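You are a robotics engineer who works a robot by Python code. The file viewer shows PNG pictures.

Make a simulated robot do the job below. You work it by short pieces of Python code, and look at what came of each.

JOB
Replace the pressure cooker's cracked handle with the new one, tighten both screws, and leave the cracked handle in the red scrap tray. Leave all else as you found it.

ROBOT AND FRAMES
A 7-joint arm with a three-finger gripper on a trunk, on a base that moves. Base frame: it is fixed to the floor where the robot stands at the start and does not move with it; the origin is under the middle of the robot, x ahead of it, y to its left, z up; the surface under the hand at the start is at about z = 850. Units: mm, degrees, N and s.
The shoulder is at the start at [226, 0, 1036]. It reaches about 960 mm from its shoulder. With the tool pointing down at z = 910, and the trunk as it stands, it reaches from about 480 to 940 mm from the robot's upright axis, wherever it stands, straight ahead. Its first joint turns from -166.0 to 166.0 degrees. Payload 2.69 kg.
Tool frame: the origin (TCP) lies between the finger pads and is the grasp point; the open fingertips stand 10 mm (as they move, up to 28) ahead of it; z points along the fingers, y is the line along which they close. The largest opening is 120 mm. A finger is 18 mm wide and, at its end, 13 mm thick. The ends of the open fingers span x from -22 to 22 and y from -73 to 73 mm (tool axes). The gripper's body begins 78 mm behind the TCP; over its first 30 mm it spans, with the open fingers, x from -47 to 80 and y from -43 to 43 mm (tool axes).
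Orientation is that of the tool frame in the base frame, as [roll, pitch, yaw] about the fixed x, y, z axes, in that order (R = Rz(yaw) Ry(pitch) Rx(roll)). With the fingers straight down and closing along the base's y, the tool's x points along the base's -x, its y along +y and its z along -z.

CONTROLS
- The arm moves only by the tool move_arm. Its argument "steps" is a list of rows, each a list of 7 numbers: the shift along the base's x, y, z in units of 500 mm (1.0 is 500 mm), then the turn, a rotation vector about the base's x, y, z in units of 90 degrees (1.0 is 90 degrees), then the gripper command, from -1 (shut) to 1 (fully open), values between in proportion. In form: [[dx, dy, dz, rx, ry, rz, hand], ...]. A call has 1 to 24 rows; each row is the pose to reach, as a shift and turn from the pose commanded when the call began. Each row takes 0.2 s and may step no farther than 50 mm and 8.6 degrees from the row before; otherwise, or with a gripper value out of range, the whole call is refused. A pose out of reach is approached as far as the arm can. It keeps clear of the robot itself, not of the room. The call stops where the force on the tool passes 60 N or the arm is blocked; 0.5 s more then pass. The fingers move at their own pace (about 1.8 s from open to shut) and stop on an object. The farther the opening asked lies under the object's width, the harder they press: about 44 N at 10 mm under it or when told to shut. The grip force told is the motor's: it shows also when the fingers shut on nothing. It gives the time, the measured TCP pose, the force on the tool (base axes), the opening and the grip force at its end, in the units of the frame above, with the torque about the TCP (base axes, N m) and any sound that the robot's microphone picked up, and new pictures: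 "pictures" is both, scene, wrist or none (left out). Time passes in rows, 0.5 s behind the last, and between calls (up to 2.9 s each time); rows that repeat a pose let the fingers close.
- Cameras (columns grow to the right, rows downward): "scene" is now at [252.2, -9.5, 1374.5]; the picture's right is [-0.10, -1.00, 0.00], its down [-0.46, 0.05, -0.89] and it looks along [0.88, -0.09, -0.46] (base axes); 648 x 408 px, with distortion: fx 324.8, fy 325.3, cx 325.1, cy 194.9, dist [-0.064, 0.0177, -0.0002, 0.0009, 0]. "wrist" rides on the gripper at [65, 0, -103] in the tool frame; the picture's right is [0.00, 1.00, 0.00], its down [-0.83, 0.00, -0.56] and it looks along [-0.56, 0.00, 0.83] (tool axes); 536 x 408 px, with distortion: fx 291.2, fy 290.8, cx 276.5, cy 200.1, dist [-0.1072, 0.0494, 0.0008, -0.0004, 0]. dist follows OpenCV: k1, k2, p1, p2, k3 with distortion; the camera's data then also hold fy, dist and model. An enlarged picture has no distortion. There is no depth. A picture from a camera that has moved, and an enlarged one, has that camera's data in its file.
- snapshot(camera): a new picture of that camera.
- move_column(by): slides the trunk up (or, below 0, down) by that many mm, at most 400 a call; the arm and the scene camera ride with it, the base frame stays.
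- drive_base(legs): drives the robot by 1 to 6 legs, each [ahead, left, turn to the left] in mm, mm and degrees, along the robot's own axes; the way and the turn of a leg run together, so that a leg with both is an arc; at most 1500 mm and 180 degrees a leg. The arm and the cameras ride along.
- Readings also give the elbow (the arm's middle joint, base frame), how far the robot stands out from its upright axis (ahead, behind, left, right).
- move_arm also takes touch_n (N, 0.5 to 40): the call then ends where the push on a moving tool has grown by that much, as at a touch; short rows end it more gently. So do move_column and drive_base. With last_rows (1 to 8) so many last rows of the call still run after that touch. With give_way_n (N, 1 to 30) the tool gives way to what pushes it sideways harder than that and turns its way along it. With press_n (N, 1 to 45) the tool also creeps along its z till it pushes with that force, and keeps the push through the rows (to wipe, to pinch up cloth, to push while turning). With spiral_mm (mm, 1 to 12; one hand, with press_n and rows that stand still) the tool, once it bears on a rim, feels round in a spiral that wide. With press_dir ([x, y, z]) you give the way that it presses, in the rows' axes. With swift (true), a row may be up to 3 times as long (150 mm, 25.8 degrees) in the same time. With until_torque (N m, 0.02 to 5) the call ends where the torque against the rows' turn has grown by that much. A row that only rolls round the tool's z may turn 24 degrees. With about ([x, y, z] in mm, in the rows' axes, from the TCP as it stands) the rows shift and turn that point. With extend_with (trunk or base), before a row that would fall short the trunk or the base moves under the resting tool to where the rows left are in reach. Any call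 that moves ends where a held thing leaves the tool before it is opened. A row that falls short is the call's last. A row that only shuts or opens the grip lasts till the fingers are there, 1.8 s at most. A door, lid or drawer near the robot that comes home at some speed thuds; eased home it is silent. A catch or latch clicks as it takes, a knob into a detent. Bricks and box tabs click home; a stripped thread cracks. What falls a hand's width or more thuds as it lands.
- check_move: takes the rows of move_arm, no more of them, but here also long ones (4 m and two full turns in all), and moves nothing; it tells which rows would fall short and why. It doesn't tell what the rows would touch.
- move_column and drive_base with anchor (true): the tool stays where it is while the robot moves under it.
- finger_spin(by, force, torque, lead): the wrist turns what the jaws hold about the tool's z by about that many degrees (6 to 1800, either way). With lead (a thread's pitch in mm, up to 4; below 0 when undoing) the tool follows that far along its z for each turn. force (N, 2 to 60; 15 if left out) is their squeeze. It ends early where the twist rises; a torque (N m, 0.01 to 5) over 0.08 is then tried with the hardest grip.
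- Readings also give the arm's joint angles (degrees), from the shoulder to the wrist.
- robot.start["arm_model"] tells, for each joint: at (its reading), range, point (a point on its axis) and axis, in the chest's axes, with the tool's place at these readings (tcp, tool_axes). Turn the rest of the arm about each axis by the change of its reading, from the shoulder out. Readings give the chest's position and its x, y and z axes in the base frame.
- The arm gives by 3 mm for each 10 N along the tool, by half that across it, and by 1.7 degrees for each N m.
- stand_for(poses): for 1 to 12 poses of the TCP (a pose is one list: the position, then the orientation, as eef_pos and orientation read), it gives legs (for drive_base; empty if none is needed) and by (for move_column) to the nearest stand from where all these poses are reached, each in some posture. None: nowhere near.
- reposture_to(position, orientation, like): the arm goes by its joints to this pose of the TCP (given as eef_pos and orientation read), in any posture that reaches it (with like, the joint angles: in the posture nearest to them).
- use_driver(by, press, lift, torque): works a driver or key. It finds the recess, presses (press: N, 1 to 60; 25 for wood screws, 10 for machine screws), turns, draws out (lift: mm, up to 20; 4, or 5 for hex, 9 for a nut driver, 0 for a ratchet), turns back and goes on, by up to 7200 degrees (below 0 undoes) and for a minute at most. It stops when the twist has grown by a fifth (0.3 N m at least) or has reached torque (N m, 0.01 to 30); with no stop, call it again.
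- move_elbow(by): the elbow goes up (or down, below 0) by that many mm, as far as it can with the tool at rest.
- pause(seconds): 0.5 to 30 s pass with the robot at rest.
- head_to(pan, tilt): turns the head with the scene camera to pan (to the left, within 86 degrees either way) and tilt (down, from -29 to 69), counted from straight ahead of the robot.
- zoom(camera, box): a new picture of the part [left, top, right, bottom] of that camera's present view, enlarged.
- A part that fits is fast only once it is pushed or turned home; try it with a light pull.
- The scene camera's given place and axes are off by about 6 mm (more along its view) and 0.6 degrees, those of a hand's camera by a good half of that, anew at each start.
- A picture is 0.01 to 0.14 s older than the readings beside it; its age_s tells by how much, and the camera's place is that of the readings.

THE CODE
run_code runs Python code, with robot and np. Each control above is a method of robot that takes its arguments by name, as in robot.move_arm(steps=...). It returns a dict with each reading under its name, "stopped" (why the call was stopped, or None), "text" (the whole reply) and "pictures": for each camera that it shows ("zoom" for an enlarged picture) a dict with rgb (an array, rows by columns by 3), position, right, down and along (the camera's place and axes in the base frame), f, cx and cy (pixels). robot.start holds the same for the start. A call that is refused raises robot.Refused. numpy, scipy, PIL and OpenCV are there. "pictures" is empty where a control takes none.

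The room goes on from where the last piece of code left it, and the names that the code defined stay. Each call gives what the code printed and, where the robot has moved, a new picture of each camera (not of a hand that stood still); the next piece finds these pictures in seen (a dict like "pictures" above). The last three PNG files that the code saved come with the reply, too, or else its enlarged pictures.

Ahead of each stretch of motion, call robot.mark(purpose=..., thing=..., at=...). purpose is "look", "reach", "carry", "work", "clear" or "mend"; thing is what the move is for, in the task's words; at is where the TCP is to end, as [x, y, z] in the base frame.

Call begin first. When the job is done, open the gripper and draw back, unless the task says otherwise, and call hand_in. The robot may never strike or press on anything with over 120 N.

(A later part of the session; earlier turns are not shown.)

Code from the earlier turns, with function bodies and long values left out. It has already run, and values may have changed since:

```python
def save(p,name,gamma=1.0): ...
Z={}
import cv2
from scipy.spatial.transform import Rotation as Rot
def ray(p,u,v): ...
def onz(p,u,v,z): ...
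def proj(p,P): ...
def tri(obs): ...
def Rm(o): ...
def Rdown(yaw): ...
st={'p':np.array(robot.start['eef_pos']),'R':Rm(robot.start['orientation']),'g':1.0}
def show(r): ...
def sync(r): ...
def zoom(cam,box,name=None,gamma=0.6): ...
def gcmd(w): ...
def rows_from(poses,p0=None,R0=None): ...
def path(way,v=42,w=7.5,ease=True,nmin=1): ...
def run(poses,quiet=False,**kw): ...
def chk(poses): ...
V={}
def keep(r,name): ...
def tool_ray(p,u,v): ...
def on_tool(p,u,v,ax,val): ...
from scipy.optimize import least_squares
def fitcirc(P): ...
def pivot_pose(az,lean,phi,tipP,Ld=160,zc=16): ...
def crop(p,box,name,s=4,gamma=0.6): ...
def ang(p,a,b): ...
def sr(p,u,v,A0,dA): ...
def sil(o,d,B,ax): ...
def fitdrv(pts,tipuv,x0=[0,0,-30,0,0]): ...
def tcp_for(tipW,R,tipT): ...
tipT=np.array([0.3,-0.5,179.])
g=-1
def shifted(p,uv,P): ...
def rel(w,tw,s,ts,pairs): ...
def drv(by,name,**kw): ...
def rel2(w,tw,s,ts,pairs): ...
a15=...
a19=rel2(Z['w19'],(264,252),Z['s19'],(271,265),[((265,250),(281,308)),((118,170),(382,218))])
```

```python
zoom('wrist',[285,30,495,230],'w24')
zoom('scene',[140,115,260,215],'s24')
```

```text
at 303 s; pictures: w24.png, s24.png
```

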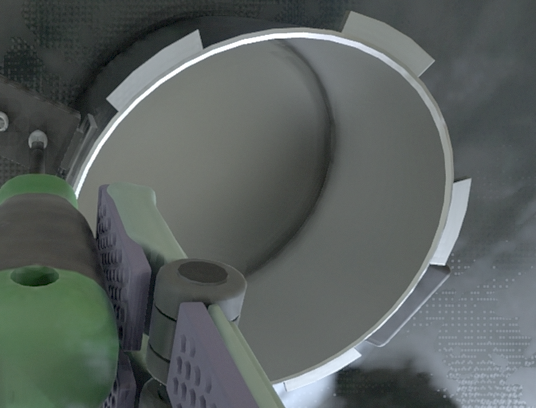

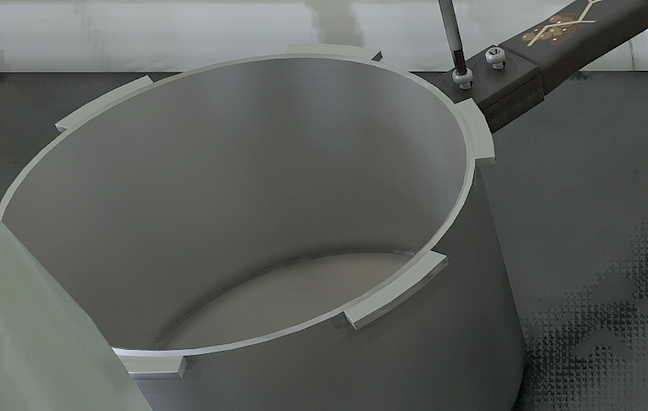

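```python
P,R=Z['w24']['eef'];T=P+R.apply(tipT);print('tip',T)
s2=shifted(Z['s24'],(461,80),T)
for a_,b_ in [((106,100),(473,98)),((198,29),(495,157)),((351,11),(448,257)),((435,61),(355,324)),((471,178),(184,373))]:
    X,e=tri([(Z['w24'],*a_),(s2,*b_)]);print(X,np.round(e,1))
for z in (960,964,968):
    print(z,fitcirc([onz(Z['w24'],*uv,z) for uv in [(83,183),(125,115),(200,62),(290,39),(370,56),(430,115),(445,200),(420,275),(365,337),(290,378)]]),
     fitcirc([onz(s2,*uv,z) for uv in [(6,215),(60,142),(160,85),(300,58),(420,82),(467,150),(435,235),(345,308),(200,346)]]))
```

```text
tip [862.67  85.57 961.05]
[828.83  72.59 975.02] [2.1 2.1]
[786.81  54.62 973.65] [1.8 1.8]
[724.04  62.69 971.71] [1.5 1.5]
[686.68  90.96 970.77] [0.9 0.9]
[661.63 149.07 969.98] [0.4 0.4]
960 (array([763.07, 166.23,  97.51]), np.float64(0.9714556291112473)) (array([783.3 , 168.12,  99.97]), np.float64(1.7341552161427387))
964 (array([764.28, 164.28,  96.13]), np.float64(0.957729657182341)) (array([778.51, 165.3 ,  98.91]), np.float64(1.7157928588712394))
968 (array([765.49, 162.34,  94.75]), np.float64(0.9440036866865285)) (array([773.72, 162.47,  97.85]), np.float64(1.6974305032832433))
at 303 s; pictures: none, as the robot has not moved
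```

```python
C=np.array([768.,162.,0]);azp=-103.
ap=np.array([np.cos(np.radians(azp)),np.sin(np.radians(azp)),0])
def Rlean(l,az_=azp): return Rdown(az_)*Rot.from_euler('y',l,degrees=True)
tipP=C-ap*62
Rl=Rlean(6.5)
pA=tcp_for(C+[35,-10,990],Rlean(2),tipT);pA2=tcp_for(tipP+ap*8+[0,0,930],Rl,tipT);pB=tcp_for(tipP+[0,0,866],Rl,tipT)
pp=path([(st['cp']+[0,0,12],st['cR'],g)],v=8)
sv=dict(st);st['cp']=pp[-1][0]
pp+=path([(st['cp']+[-12,10,16],Rlean(0),g),(pA,Rlean(2),g),(pA2,Rl,g),(pB,Rl,g)],v=32);st.update(sv)
for p,R,_ in pp:
    t=p+R.apply(tipT);print(p,t,round(np.linalg.norm((t-C)[:2])))
chk(pp)
```

```text
[ 862.8   89.7 1146. ] [862.67  85.57 967.05] 122
[ 862.8   89.7 1152. ] [862.67  85.57 973.05] 122
[ 854.15   96.62 1166.1 ] [854.42  95.21 987.11] 109
[ 832.84  117.98 1168.56] [832.76 115.41 989.58] 80
[ 810.83  145.63 1168.85] [810.14 140.42 989.93] 47
[ 798.87  172.94 1166.02] [797.35 164.12 987.24] 29
[ 790.34  203.66 1148.06] [787.78 190.35 969.57] 35
[ 785.09  228.25 1121.78] [781.5  210.47 943.71] 50
[ 784.31  237.66 1094.9 ] [780.17 217.51 917.09] 57
[ 785.03  241.92 1062.09] [780.9  221.78 884.27] 61
[ 786.09  242.56 1043.82] [781.95 222.41 866.  ] 62
every row is in reach
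at 303 s; pictures: scene, wrist
```

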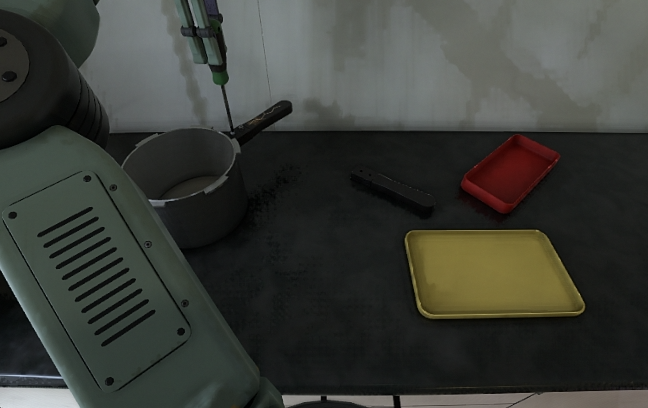

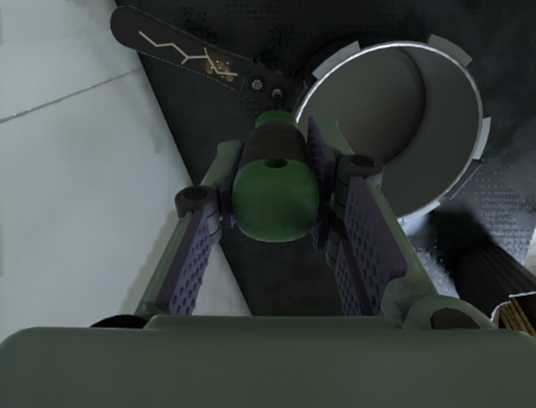

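```python
robot.mark(purpose='carry',thing='screwdriver, to rest in the pot',at=list(map(float,pB)))
r=run(pp[:2],pictures='none',quiet=True);show(r)
zoom('scene',[217,112,257,142],'s25')
```

```text
{'t': 303.7, 'stopped': None, 'eef_pos': [863.3, 89.9, 1152.6], 'orientation': [-179.9, -1.2, -103.2], 'ft_force': [0.2, 0.0, -0.9], 'wrist_torque': [0.01, 0.02, 0.01], 'grip_width': 31.8, 'grip_force': 43.6, 'joint angles': [-49.5, 120.5, 80.0, 52.6, -111.5, -115.2, -87.8], 'elbow': [541.4, 121.8, 1224.0]}
at 304 s; pictures: scene, wrist, s25.png
```

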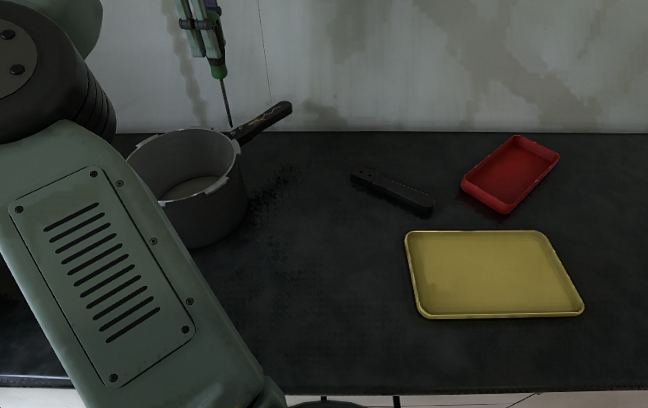

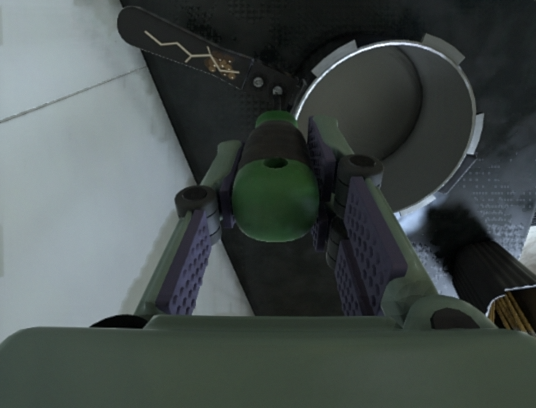

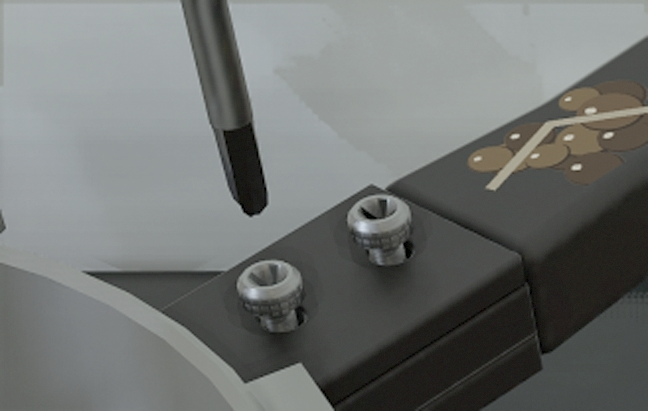

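```python
r=run(pp[2:],pictures='none',quiet=True);show(r)
r=run([(pB-[0,0,dz],Rl,g) for dz in np.arange(3,22,2)],touch_n=2,pictures='both');keep(r,'r')
zoom('scene',[135,95,235,180],'s26')
zoom('wrist',[190,60,360,240],'w26')
```

```text
{'t': 306.0, 'stopped': None, 'eef_pos': [786.5, 243.2, 1043.1], 'orientation': [179.7, -6.5, -102.8], 'ft_force': [0.0, 1.1, -1.0], 'wrist_torque': [0.04, 0.0, 0.01], 'grip_width': 31.8, 'grip_force': 43.6, 'joint angles': [-72.3, 111.4, 82.3, 65.4, -113.3, -107.3, -75.9], 'elbow': [449.6, 217.3, 1172.9]}
t: 308.3
eef_pos: [786.0, 241.9, 1029.2]
orientation: [179.7, -6.4, -102.8]
ft_force: [0.0, -0.7, -1.6]
wrist_torque: [0.02, 0.01, -0.01]
grip_width: 31.8
grip_force: 43.8
joint angles: [-72.9, 110.6, 83.3, 67.3, -113.3, -105.6, -76.5]
elbow: [446.3, 220.2, 1168.6]
joints allow a turn about the tool's z of: [250.0, -100.0]
trunk travel left (down, up): [-614.0, -1.0]
robot x, y, heading: [90.1, -90.7, -0.0]
stands out: [747.0, 306.0, 408.0, 306.0]
chest position: [214.8, -89.7, 1037.0]
chest axes: [[1.0, -0.0001, 0.0], [0.0001, 1.0, 0.0], [0.0, 0.0, 1.0]]
head pan, tilt: [0.0, 46.1]
stopped in row 9: the force on the tool changed by as much as was asked; the commanded pose now lies on the row's line, as far along as the tool got
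at 308 s; pictures: scene, wrist, s26.png, w26.png
```

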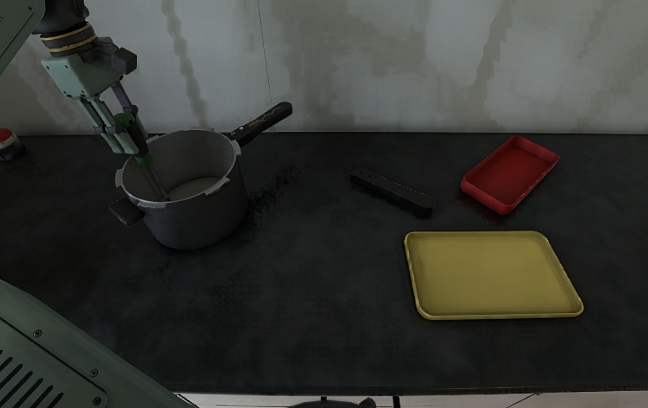

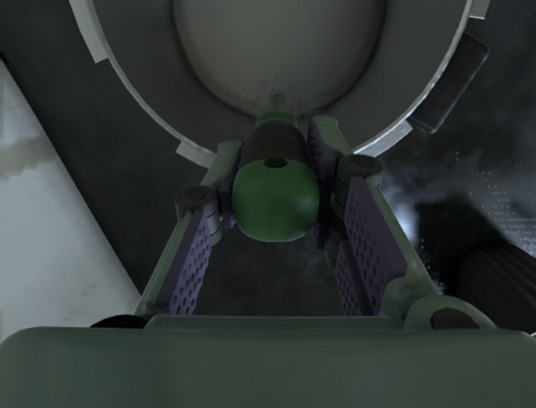

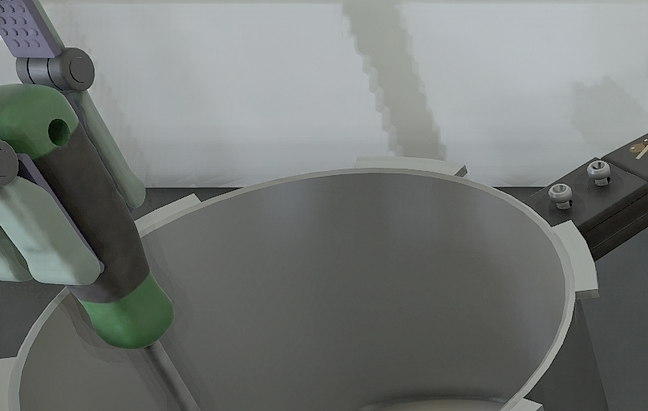

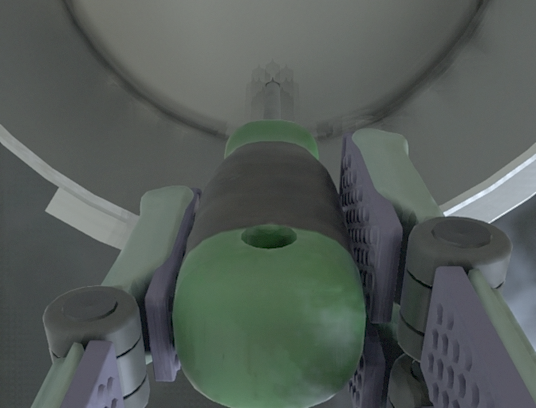

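```python
Tp=st['cp']+st['cR'].apply(tipT)
pp=[(tcp_for(Tp,Rlean(l),tipT),Rlean(l),g) for l in np.arange(7.2,11.5,0.6)]
r=run(pp,touch_n=1.8,pictures='none',quiet=True);show(r)
PARK=(st['cp'].copy(),st['cR'])
robot.mark(purpose='clear',thing='screwdriver',at=list(map(float,st['cp'])))
r=run([(st['cp'],st['cR'],gcmd(42))],pictures='both',quiet=True);show(r);keep(r,'s')
zoom('wrist',[190,60,360,240],'w27')
r=robot.pause(seconds=3)
zoom('wrist',[190,60,360,240],'w28')
```

```text
{'t': 310.0, 'stopped': "stopped in row 6: the force on the tool changed by as much as was asked; the commanded pose now lies on the row's line, as far along as the tool got", 'eef_pos': [786.2, 249.0, 1027.7], 'orientation': [-179.7, -8.9, -103.2], 'ft_force': [-0.1, -0.1, -0.8], 'wrist_torque': [-0.01, -0.02, 0.03], 'grip_width': 31.8, 'grip_force': 43.8, 'joint angles': [-72.2, 109.6, 82.9, 63.9, -114.0, -107.0, -74.0], 'elbow': [451.5, 221.1, 1161.0]}
{'t': 311.2, 'stopped': None, 'eef_pos': [786.1, 249.8, 1027.5], 'orientation': [-179.7, -9.4, -103.4], 'ft_force': [-0.1, 0.1, -0.3], 'wrist_torque': [-0.02, 0.05, -0.02], 'grip_width': 41.6, 'grip_force': 0.1, 'joint angles': [-72.2, 109.3, 82.8, 63.6, -114.1, -107.1, -73.8], 'elbow': [451.5, 220.4, 1159.6]}
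at 314 s; pictures: scene, wrist, w27.png, w28.png
```

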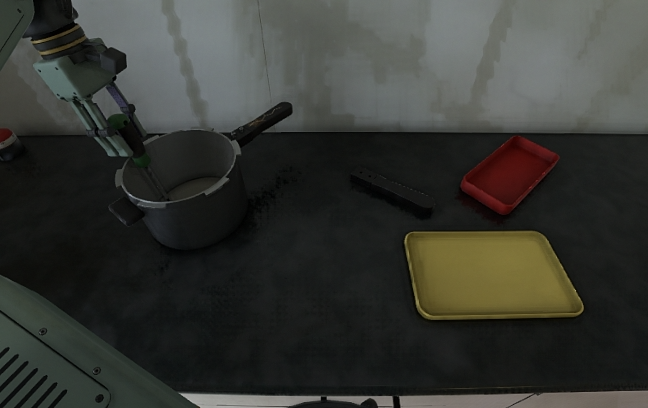

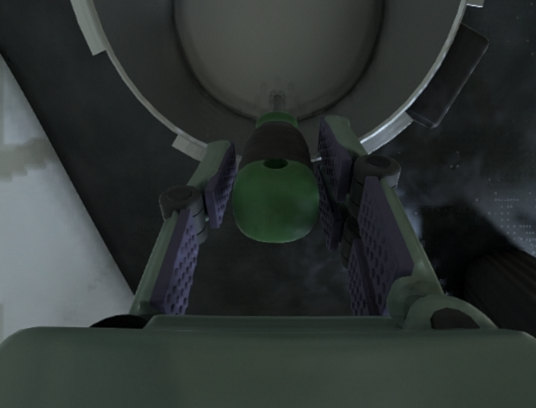

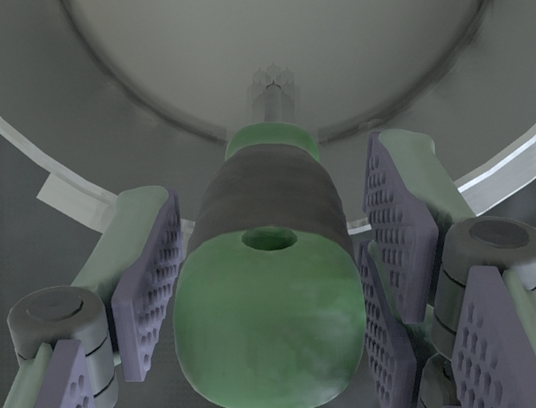

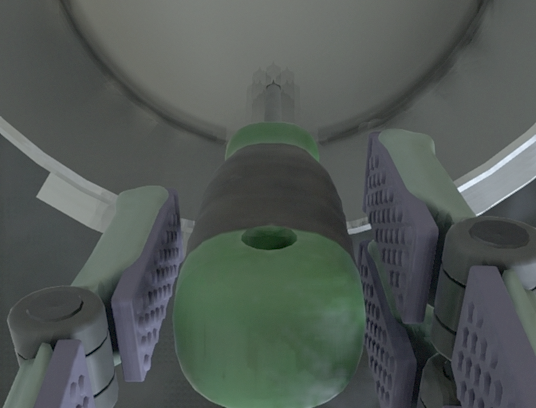

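```python
def shiftpx(p,q,box):
    A=cv2.cvtColor(p['rgb'],cv2.COLOR_RGB2GRAY)[box[1]:box[3],box[0]:box[2]].astype(np.float32);B_=cv2.cvtColor(q['rgb'],cv2.COLOR_RGB2GRAY)[box[1]:box[3],box[0]:box[2]].astype(np.float32)
    M=np.eye(2,3,dtype=np.float32);cc,M=cv2.findTransformECC(A,B_,M,cv2.MOTION_TRANSLATION,(3,200,1e-6));return M[:,2],cc
print('creep',shiftpx(Z['w27'],Z['w28'],[200,110,340,270]))
HA=-37.3
Rh=Rdown(180+HA);XS=6.5;ZT=29.0
sF_=np.array([879.6,77.3,954.3]);sN_=np.array([862.9,90.0,954.3])
pre=sF_-Rh.apply([XS,0,ZT])+[0,0,26]
robot.mark(purpose='reach',thing='outer screw',at=list(map(float,pre-[0,0,24])))
up=st['cR'].apply([0,0,-1])
pp=path([(st['cp']+up*45,st['cR'],gcmd(44)),(st['cp']+up*75,st['cR'],gcmd(44))],v=30)
sv=dict(st);st['cp']=pp[-1][0];st['g']=pp[-1][2]
pp+=path([([835,185,1098],Rdown(-150),gcmd(30)),(pre+[0,0,35],Rdown(150),gcmd(20)),(pre,Rh,gcmd(20))],v=36);st.update(sv)
print(len(pp));chk(pp)
r=run(pp,pictures='both');keep(r,'t')
zoom('wrist',[220,90,340,210],'w29')
zoom('scene',[205,85,285,150],'s29')
```

```text
creep (array([-0.17, -0.61], dtype=float32), 0.9973092800695187)
20
every row is in reach
t: 318.7
eef_pos: [885.2, 73.2, 1009.5]
orientation: [-179.9, -0.6, 142.7]
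ft_force: [0.1, -0.3, -0.9]
wrist_torque: [0.0, -0.01, 0.0]
grip_width: 20.6
grip_force: 0.0
joint angles: [-52.8, 105.8, 78.8, 70.4, -101.4, -106.1, 16.6]
elbow: [550.4, 164.2, 1142.0]
joints allow a turn about the tool's z of: [150.0, -190.0]
trunk travel left (down, up): [-614.0, -1.0]
robot x, y, heading: [90.1, -90.7, -0.0]
stands out: [844.0, 306.0, 320.0, 306.0]
chest position: [214.7, -89.7, 1036.9]
chest axes: [[1.0, -0.0001, 0.0001], [0.0001, 1.0, 0.0], [-0.0001, 0.0, 1.0]]
head pan, tilt: [0.0, 46.1]
at 319 s; pictures: scene, wrist, w29.png, s29.png
```

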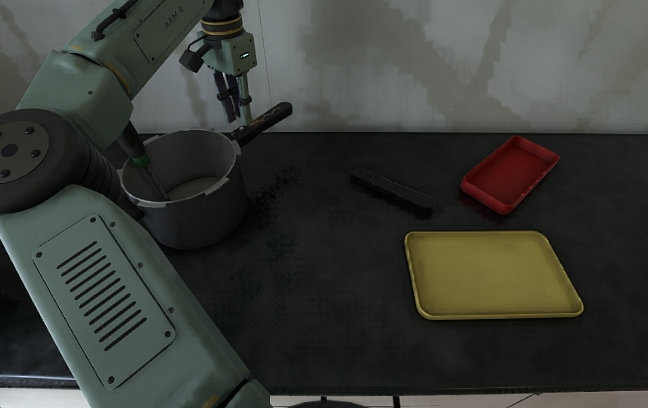

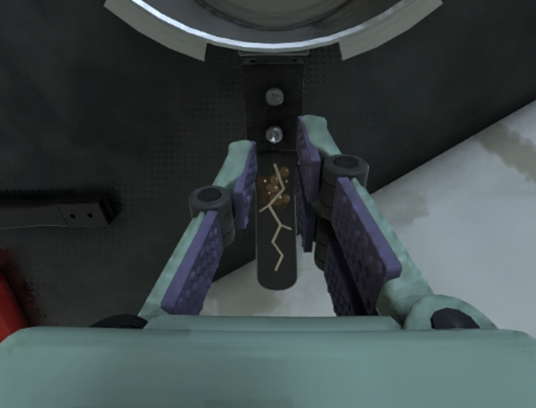

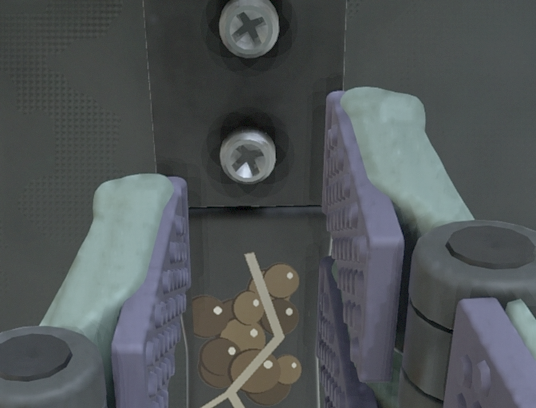

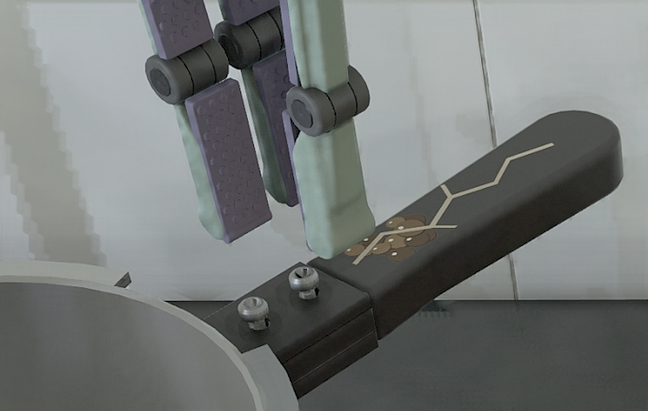

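```python
zoom('wrist',[240,105,320,185],'w30')
zoom('wrist',[230,40,320,125],'w30b')
zoom('scene',[220,105,262,140],'s30')
```

```text
at 319 s; pictures: w30.png, w30b.png, s30.png
```

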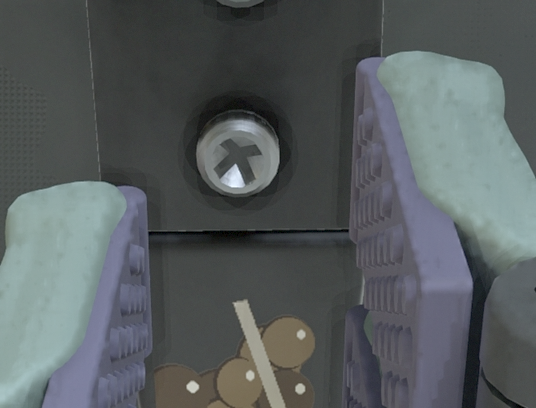

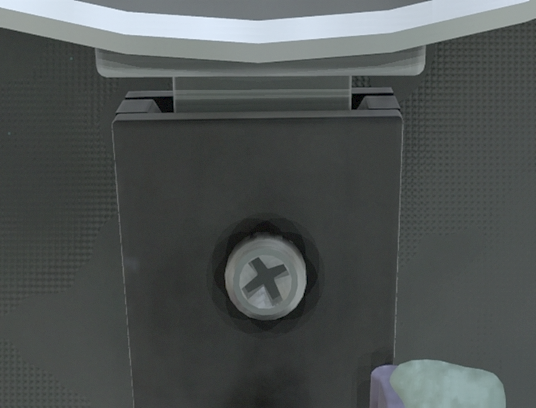

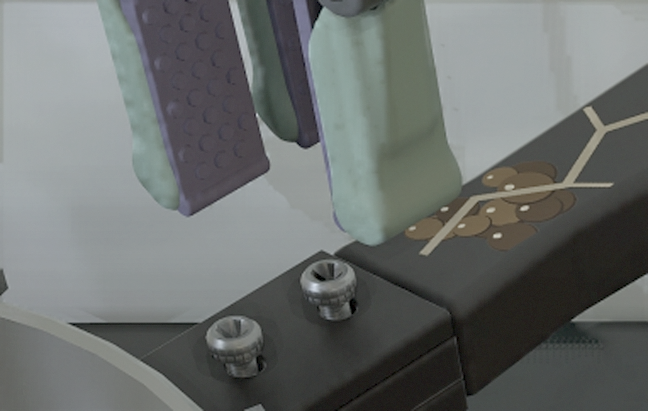

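```python
CAMP=np.array([65,0,-103.]);c_,s_=0.8312,0.556
al=np.array([-s_,0,c_]);al/=np.linalg.norm(al);ri=np.array([0,1.,0]);dn=np.cross(al,ri)
def tdir(p,u,v):
    o,d=ray(p,u,v);M=np.array([p['right'],p['down'],p['along']]);k=np.linalg.solve(M.T,d)
    d=k[0]*ri+k[1]*dn+k[2]*al;return d/np.linalg.norm(d)
obs=[((357,58),22,1),((352,242),4,1),((347,307),-4,1),((146,187),9,-1),((151,352),-9,-1)]
def f(x):
    out=[]
    for uv,xx,sg in obs:
        d=tdir(Z['w30'],*uv);P=x[:3]+d*(28-x[2])/d[2];out+=[P[0]-xx,P[1]-sg*x[3]]
    return out
s=least_squares(f,[65,0,-103,10]);print(s.x,s.fun)
CO=s.x[:3]
def at_z(p,uv,z,co=None):
    co=CO if co is None else co
    d=tdir(p,*uv);return co+d*(z-co[2])/d[2]
for z in (44,47,50,53):
    a1=at_z(Z['w30'],(237,160),z);a2=at_z(Z['w30b'],(265,279),z)
    print(z,a1,a2,np.linalg.norm(a1-a2),'head',np.linalg.norm(at_z(Z['w30'],(196,152),z+2.5)-at_z(Z['w30'],(280,152),z+2.5)),'plate w',np.linalg.norm(at_z(Z['w30b'],(119,220),z+8)-at_z(Z['w30b'],(400,220),z+8)))
# scene + wrist, tied at finger A's corner
P,R=Z['w30']['eef'];A=P+R.apply([22,s.x[3],28]);s2=shifted(Z['s30'],(189,215),A)
print(proj(s2,P+R.apply([4,s.x[3],28])))
for w,a_,b_ in [(Z['w30'],(237,160),(327,271)),(Z['w30b'],(265,279),(233,327))]:
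    o1,d1=CO,tdir(w,*a_);o2,d2=ray(s2,*b_);o2=R.inv().apply(o2-P);d2=R.inv().apply(d2)
    t=np.linalg.lstsq(np.array([d1,-d2]).T,o2-o1,rcond=None)[0];print(o1+t[0]*d1,o2+t[1]*d2)
```

```text
[  64.47    0.12 -106.71   10.15] [-0.01 -0.09 -0.53  0.16  0.24 -0.07  0.3   0.1  -0.01 -0.1 ]
44 [ 5.84 -1.29 44.  ] [26.66 -0.97 44.  ] 20.827231085269847 head 9.211570270395239 plate w 31.986759884573125
47 [ 4.67 -1.32 47.  ] [25.91 -0.99 47.  ] 21.241810591084658 head 9.391940545517054 plate w 32.59138261190554
50 [ 3.5  -1.35 50.  ] [25.16 -1.01 50.  ] 21.656390096899468 head 9.572310820638869 plate w 33.19600533923795
53 [ 2.34 -1.37 53.  ] [24.41 -1.03 53.  ] 22.07096960271427 head 9.752681095760686 plate w 33.800628066570354
[269.04 169.14]
[ 5.95 -1.29 43.72] [ 5.12 -1.63 43.39]
[26.71 -0.97 43.81] [26.27 -1.18 43.7 ]
at 319 s; pictures: none, as the robot has not moved
```

```python
def tmove(d): return st['cp']+st['R'].apply(d)
p1=tmove([-0.7,-1.3,22.3])
pp=path([(tmove([-0.7,-1.3,10]),Rh,gcmd(17)),(p1,Rh,gcmd(16))],v=8)
r=run(pp,touch_n=4,pictures='wrist',quiet=True);show(r)
zoom('wrist',[240,105,320,185],'w31')
zoom('scene',[220,112,262,147],'s31')
```

```text
{'t': 320.4, 'stopped': None, 'eef_pos': [886.1, 72.1, 987.7], 'orientation': [179.9, -0.6, 142.7], 'ft_force': [-0.3, 1.1, 2.6], 'wrist_torque': [0.04, 0.02, -0.01], 'grip_width': 14.3, 'grip_force': 0.1, 'joint angles': [-53.6, 104.7, 80.3, 72.8, -101.1, -103.9, 15.6], 'elbow': [548.3, 169.3, 1133.7]}
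at 320 s; pictures: scene, wrist, w31.png, s31.png
```

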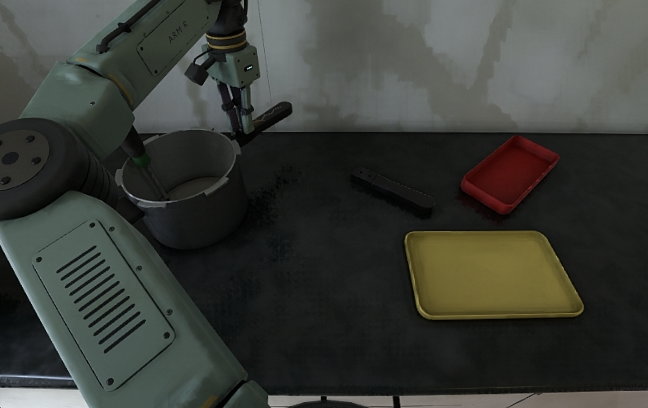

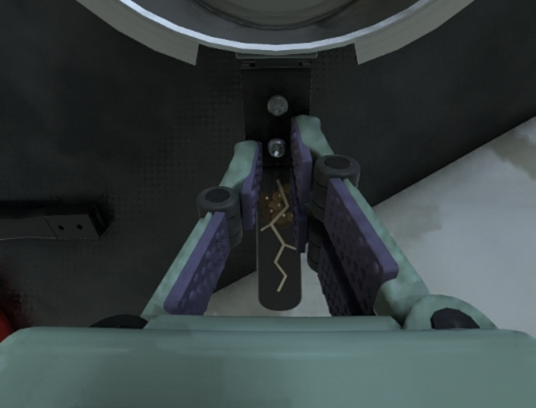

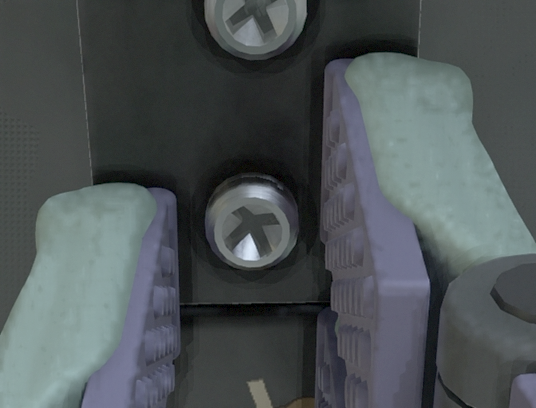

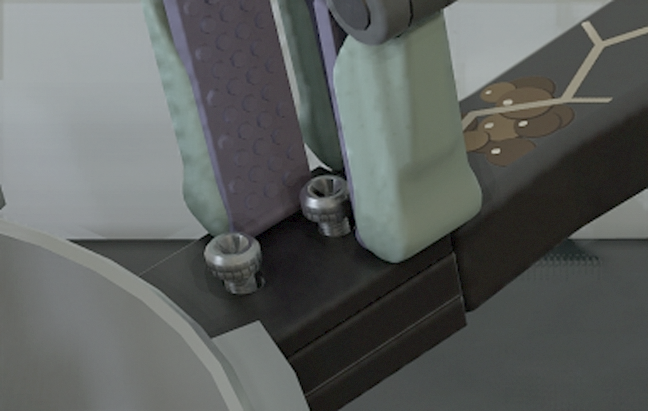

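```python
print(at_z(Z['w31'],(252,231),20.5))
GS=gcmd(1.0)
p1=st['cp']+[0,0,1.2]
r=run([(p1,Rh,st['g']),(p1,Rh,GS),(p1,Rh,GS)],pictures='none',quiet=True);show(r)
zoom('wrist',[240,105,320,185],'w32')
robot.mark(purpose='carry',thing='outer screw, to rest in a hole of the new handle',at=[850.,-175.,905.])
r=run([(p1+[0,0,dz],Rh,GS) for dz in (3,8,15,24,32)],touch_n=8,pictures='wrist',quiet=True);show(r)
zoom('wrist',[240,105,320,185],'w33')
zoom('scene',[220,100,262,135],'s33')
```

```text
[ 7.99  0.3  20.5 ]
{'t': 321.7, 'stopped': None, 'eef_pos': [886.1, 72.0, 987.7], 'orientation': [179.9, -0.6, 142.7], 'ft_force': [0.7, -1.6, 0.2], 'wrist_torque': [-0.02, 0.01, 0.02], 'grip_width': 9.3, 'grip_force': 44.2, 'joint angles': [-53.6, 104.7, 80.3, 72.8, -101.1, -103.9, 15.6], 'elbow': [548.3, 169.3, 1133.7]}
{'t': 323.6, 'stopped': None, 'eef_pos': [884.8, 72.2, 1020.2], 'orientation': [180.0, -0.6, 142.7], 'ft_force': [0.2, -1.2, -0.1], 'wrist_torque': [-0.01, 0.01, 0.01], 'grip_width': 9.3, 'grip_force': 43.9, 'joint angles': [-52.5, 107.2, 79.2, 69.7, -102.6, -106.3, 16.8], 'elbow': [549.2, 161.7, 1151.3]}
at 324 s; pictures: scene, wrist, w32.png, w33.png, s33.png
```

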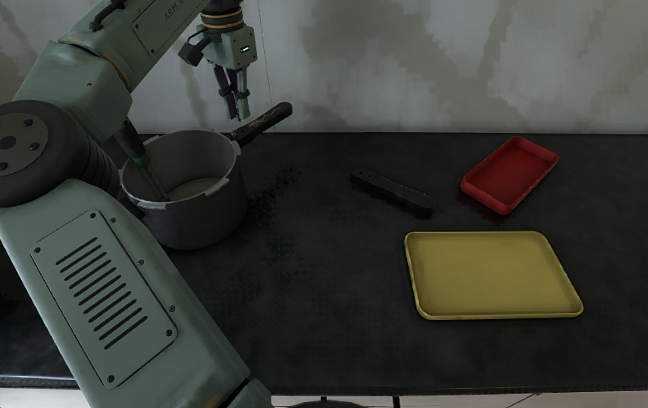

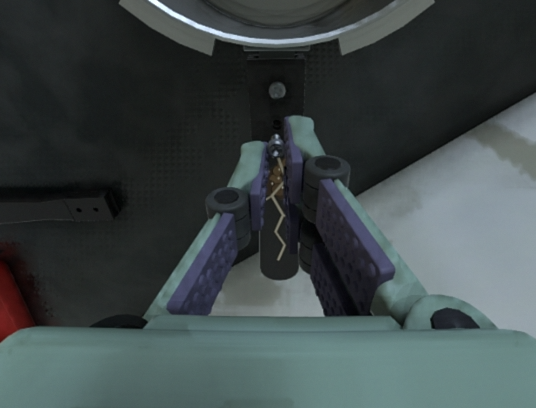

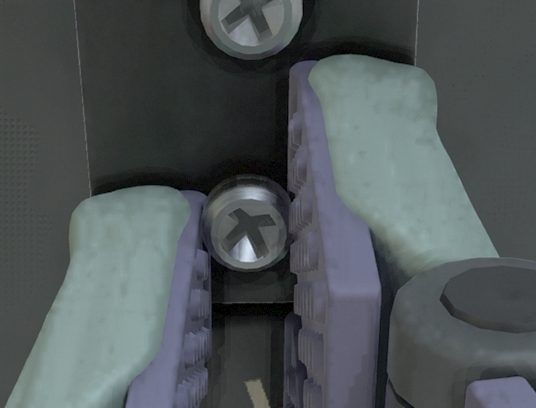

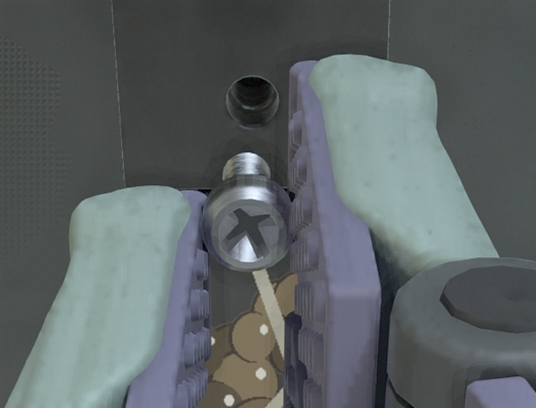

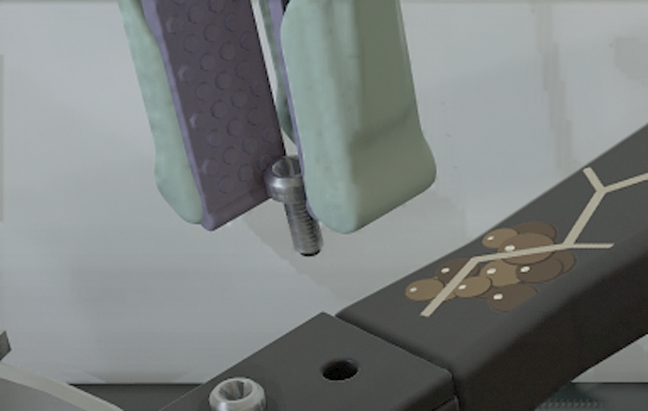

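```python
print('top',at_z(Z['w33'],(247,233),20.8),'tip edge',at_z(Z['w33'],(246,152),34.2),at_z(Z['w33'],(223,170),33.5),at_z(Z['w33'],(270,170),33.5))
print('hole',at_z(Z['w33'],(252,101),60.5),at_z(Z['w33'],(225,101),60.5),at_z(Z['w33'],(279,101),60.5))
zoom('wrist',[20,175,130,240],'w34')
def wray(p,uv):
    P,R=p['eef'];return P+R.apply(CO),R.apply(tdir(p,*uv))
def wonz(p,uv,z):
    o,d=wray(p,uv);return o+d*(z-o[2])/d[2]
```

```text
top [ 7.65 -0.17 20.8 ] tip edge [10.5  -0.29 34.2 ] [ 8.86 -2.61 33.5 ] [ 8.86  2.14 33.5 ]
hole [ 6.67  0.35 60.5 ] [ 6.67 -2.82 60.5 ] [ 6.67  3.52 60.5 ]
at 324 s; pictures: w34.png
```

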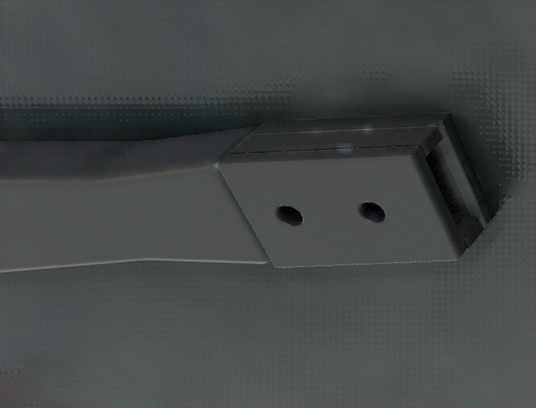

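```python
for z in (864,868,872):
    h1=wonz(Z['w34'],(373,212),z);h2=wonz(Z['w34'],(290,215),z);print(z,h1,h2,np.linalg.norm(h1-h2),np.degrees(np.arctan2(*(h1-h2)[1::-1])))
SC=np.array([8.2,-0.25,34.2])
h1=wonz(Z['w34'],(373,212),868)
Rn=Rdown(56)
pre=h1-Rn.apply(SC)+[0,0,27]
robot.mark(purpose='carry',thing='outer screw, to rest in a hole of the new handle',at=list(map(float,pre-[0,0,30])))
pp=path([([868,-20,1028],Rdown(112),GS),(pre+[0,10,45],Rdown(62),GS),(pre,Rn,GS)],v=36);chk(pp)
r=run(pp,pictures='both');keep(r,'u')
zoom('wrist',[240,90,320,170],'w35')
c=proj(V['us'],h1+[0,0,10]);zoom('scene',[c[0]-25,c[1]-22,c[0]+25,c[1]+18],'s35')
```

```text
864 [ 856.23 -165.73  864.  ] [ 844.17 -183.07  864.  ] 21.12399939517302 55.18771526552407
868 [ 855.9  -161.53  868.  ] [ 844.02 -178.61  868.  ] 20.803429101270815 55.18771526552423
872 [ 855.57 -157.34  872.  ] [ 843.88 -174.15  872.  ] 20.48285880736863 55.18771526552404
every row is in reach
t: 326.6
eef_pos: [851.7, -166.9, 929.4]
orientation: [179.6, -0.6, 56.1]
ft_force: [0.5, 0.6, 0.0]
wrist_torque: [-0.03, -0.03, 0.02]
grip_width: 9.3
grip_force: 44.4
joint angles: [-38.3, 100.6, 81.8, 91.4, -100.2, -97.7, 69.5]
elbow: [614.2, 102.9, 1107.5]
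joints allow a turn about the tool's z of: [100.0, -250.0]
trunk travel left (down, up): [-614.0, -1.0]
robot x, y, heading: [90.1, -90.7, -0.0]
stands out: [818.0, 306.0, 306.0, 306.0]
chest position: [216.3, -91.8, 1037.5]
chest axes: [[1.0, -0.0001, 0.0], [0.0001, 1.0, 0.0], [0.0, 0.0, 1.0]]
head pan, tilt: [0.0, 46.1]
at 327 s; pictures: scene, wrist, w35.png, s35.png
```

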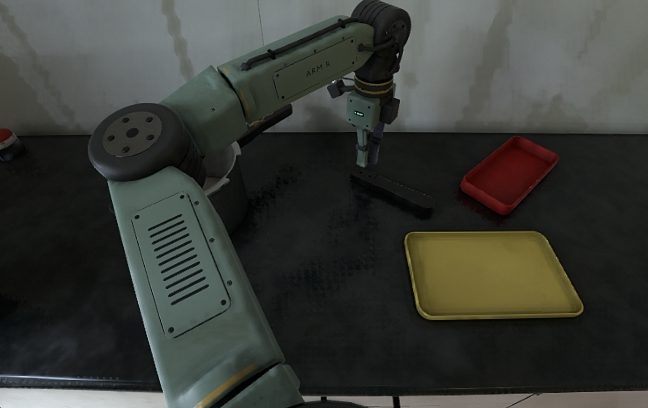

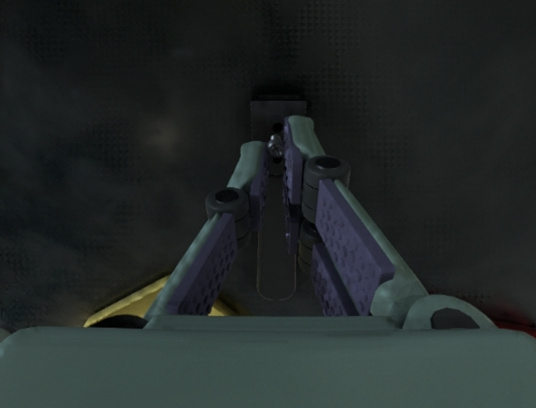

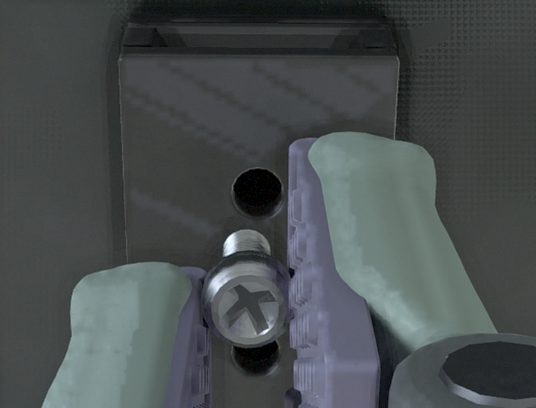

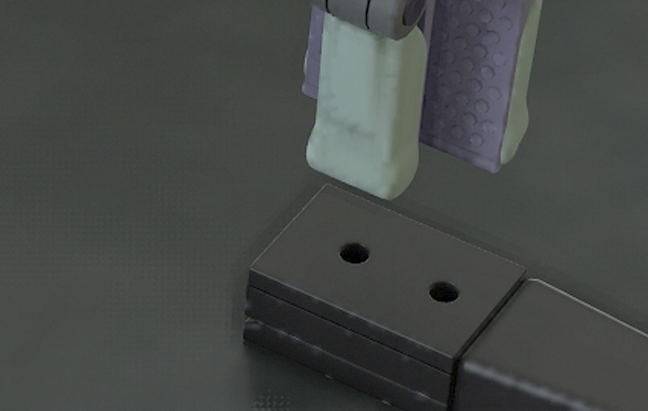

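```python
p=Z['w35']
for z in (57,60,63):
    print(z,at_z(p,(257,192),z),np.linalg.norm(at_z(p,(257,192),z)-at_z(p,(255,350),z)),np.linalg.norm(at_z(p,(120,95),z)-at_z(p,(398,95),z)))
P,R=p['eef'];s2=shifted(Z['s35'],(499,171),P+R.apply([-22,4.7,28]))
def tri_tool(w,a_,s2,b_):
    P,R=w['eef'];o1,d1=CO,tdir(w,*a_);o2,d2=ray(s2,*b_);o2=R.inv().apply(o2-P);d2=R.inv().apply(d2)
    t=np.linalg.lstsq(np.array([d1,-d2]).T,o2-o1,rcond=None)[0];return o1+t[0]*d1,o2+t[1]*d2
print(tri_tool(p,(257,192),s2,(354,253)))
```

```text
57 [ 6.22  0.92 57.  ] 20.17575152292298 31.149001116998377
60 [ 5.15  0.93 60.  ] 20.545471659996398 31.71980577572905
63 [ 4.08  0.95 63.  ] 20.915191797069827 32.29061043445972
(array([ 4.74,  0.94, 61.14]), array([ 5.77,  0.08, 61.51]))
at 327 s; pictures: none, as the robot has not moved
```

```python
p1=tmove([-3.65,1.2,24.3])
r=run(path([(tmove([-3.65,1.2,14]),Rn,GS),(p1,Rn,GS)],v=10)+[(p1,Rn,GS)],pictures='none',quiet=True);show(r)
zoom('wrist',[245,100,310,160],'w36')
zoom('scene',[c[0]-25,c[1]-22,c[0]+25,c[1]+18],'s36')
```

```text
{'t': 327.7, 'stopped': None, 'eef_pos': [851.5, -171.5, 905.2], 'orientation': [179.9, -0.8, 56.2], 'ft_force': [-0.2, 0.4, 0.5], 'wrist_torque': [0.0, -0.01, 0.0], 'grip_width': 9.3, 'grip_force': 43.9, 'joint angles': [-37.9, 98.6, 83.3, 92.3, -98.3, -96.4, 68.5], 'elbow': [616.1, 100.1, 1093.3]}
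at 328 s; pictures: scene, wrist, w36.png, s36.png
```

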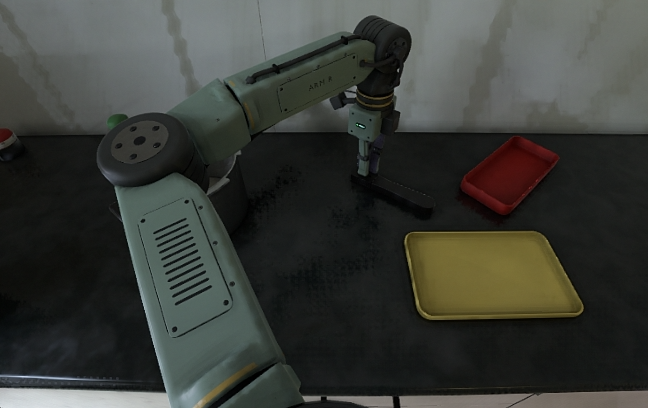

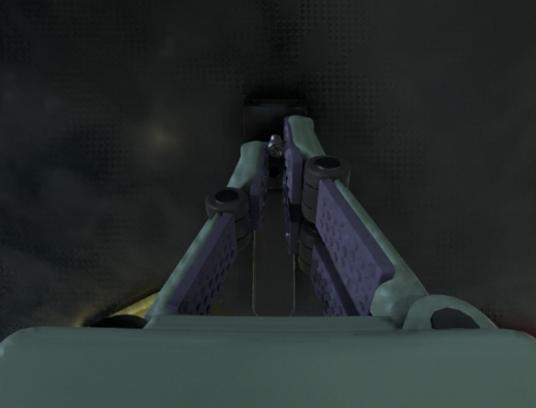

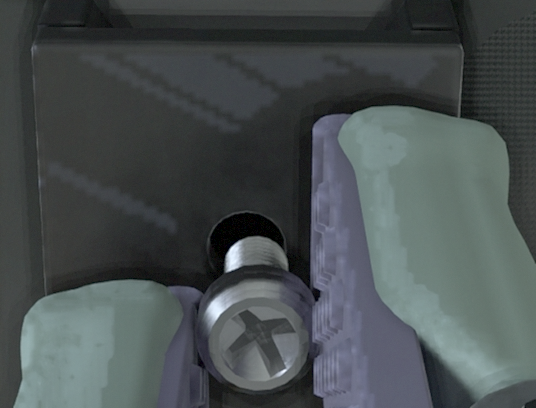

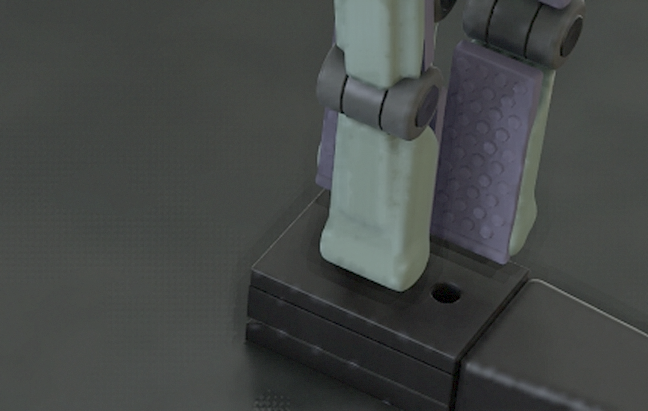

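```python
p=Z['w36']
def depth_w(p,a_,b_,W):
    zs=np.linspace(20,120,1001);w=[np.linalg.norm(at_z(p,a_,z)-at_z(p,b_,z)) for z in zs];return float(np.interp(W,w,zs))
z=depth_w(p,(33,75),(463,75),32.0);h=at_z(p,(247,248),z);print(z,h,at_z(p,(256,236),34.2))
d=h-SC;print(d)
p1=tmove([d[0],d[1],0.5])
zz=st['R'].apply([0,0,1])
r=run([(p1,Rn,GS),(p1,Rn,GS)]+[(p1+zz*s,Rn,GS) for s in np.arange(1.5,11,1.5)],touch_n=3,pictures='none',quiet=True);show(r)
zoom('wrist',[245,100,310,160],'w37')
zoom('scene',[c[0]-25,c[1]-22,c[0]+25,c[1]+18],'s37')
```

```text
37.91513352509225 [ 8.04 -0.98 37.92] [10.45 -0.26 34.2 ]
[-0.16 -0.73  3.72]
{'t': 330.1, 'stopped': "stopped in row 9: the force on the tool changed by as much as was asked; the commanded pose now lies on the row's line, as far along as the tool got", 'eef_pos': [851.2, -171.1, 898.8], 'orientation': [179.9, -0.7, 56.2], 'ft_force': [0.0, 0.8, 0.9], 'wrist_torque': [-0.06, 0.01, -0.03], 'grip_width': 9.3, 'grip_force': 43.6, 'joint angles': [-38.1, 97.8, 83.6, 92.8, -97.6, -96.1, 68.3], 'elbow': [615.7, 100.9, 1091.3]}
at 330 s; pictures: scene, wrist, w37.png, s37.png
```

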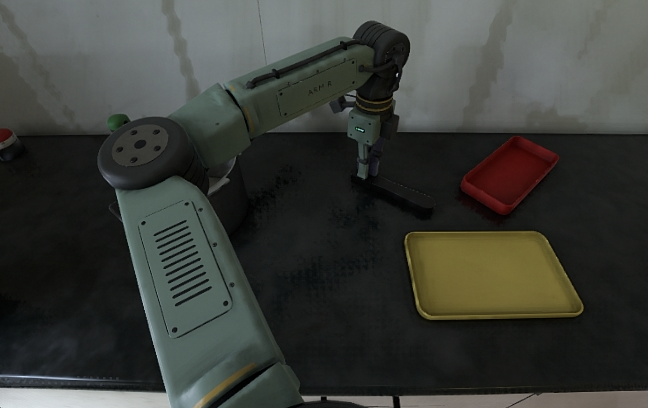

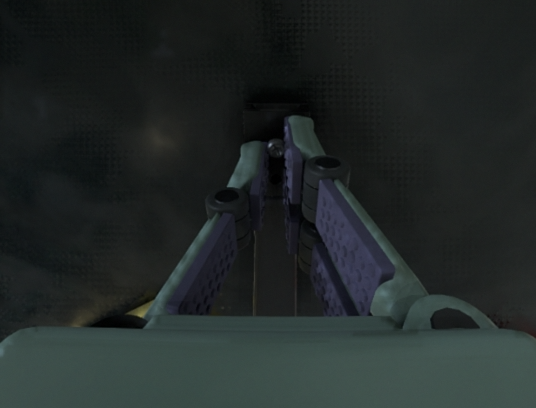

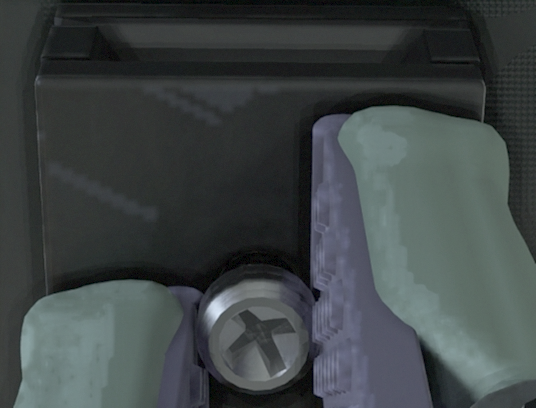

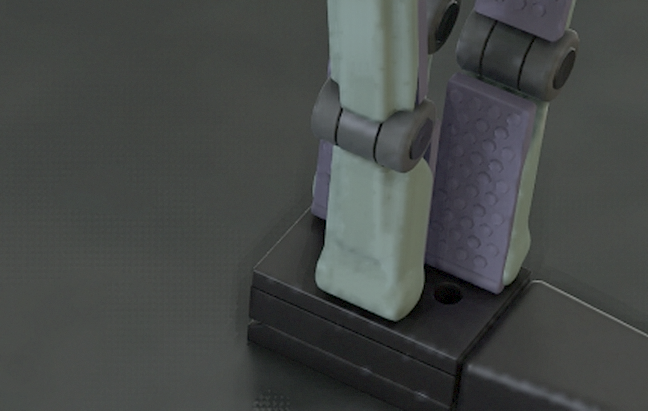

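```python
p=Z['w37'];print(depth_w(p,(36,105),(485,105),32.0))
q=zoom('scene',[352,160,384,186],'s38',gamma=0.45)
P,R=p['eef'];s2=shifted(Z['s37'],(500,292),P+R.apply([-22,4.7,28]))
print(tri_tool(p,(36,78),s2,(254,270)))
zoom('wrist',[235,125,320,200],'w38',gamma=0.45)
```

```text
30.606338998811637
(array([ 23.74, -15.7 ,  29.77]), array([ 24.94, -16.58,  30.03]))
at 330 s; pictures: s38.png, w38.png
```

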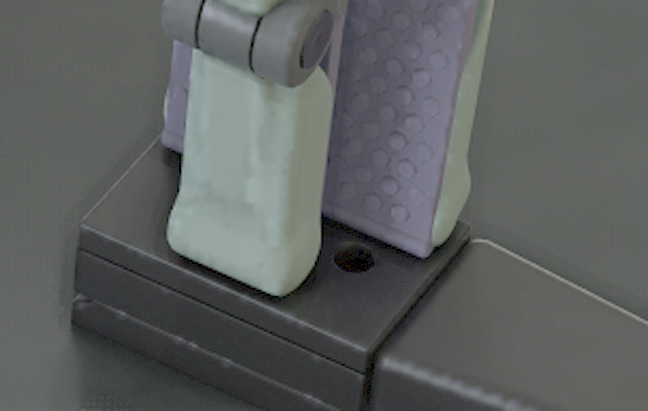

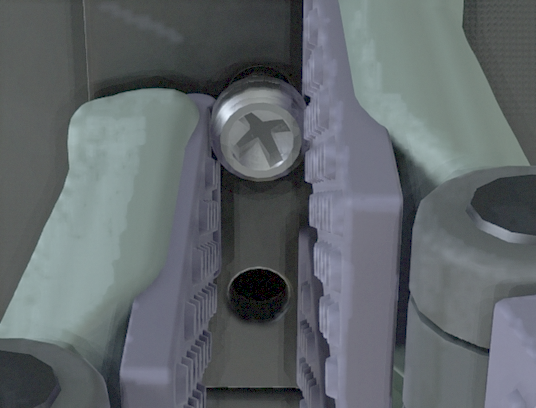

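```python
H1=(st['p'].copy(),st['R'])
robot.mark(purpose='clear',thing='outer screw',at=list(map(float,st['cp']+[0,0,25])))
p0=st['cp'].copy();G18=gcmd(18)
r=run([(p0+[0,0,0.6],Rn,GS),(p0+[0,0,0.6],Rn,G18),(p0+[0,0,8],Rn,G18),(p0+[0,0,22],Rn,G18)],pictures='none',quiet=True);show(r)
zoom('wrist',[240,90,320,170],'w39')
zoom('scene',[345,160,380,190],'s39')
```

```text
{'t': 331.9, 'stopped': None, 'eef_pos': [851.1, -172.5, 919.6], 'orientation': [-180.0, 0.1, 55.6], 'ft_force': [0.9, 0.4, 0.3], 'wrist_torque': [-0.01, 0.0, 0.01], 'grip_width': 17.5, 'grip_force': 0.1, 'joint angles': [-37.8, 98.9, 81.4, 91.3, -99.2, -98.3, 69.5], 'elbow': [618.8, 102.1, 1098.2]}
at 332 s; pictures: scene, wrist, w39.png, s39.png
```

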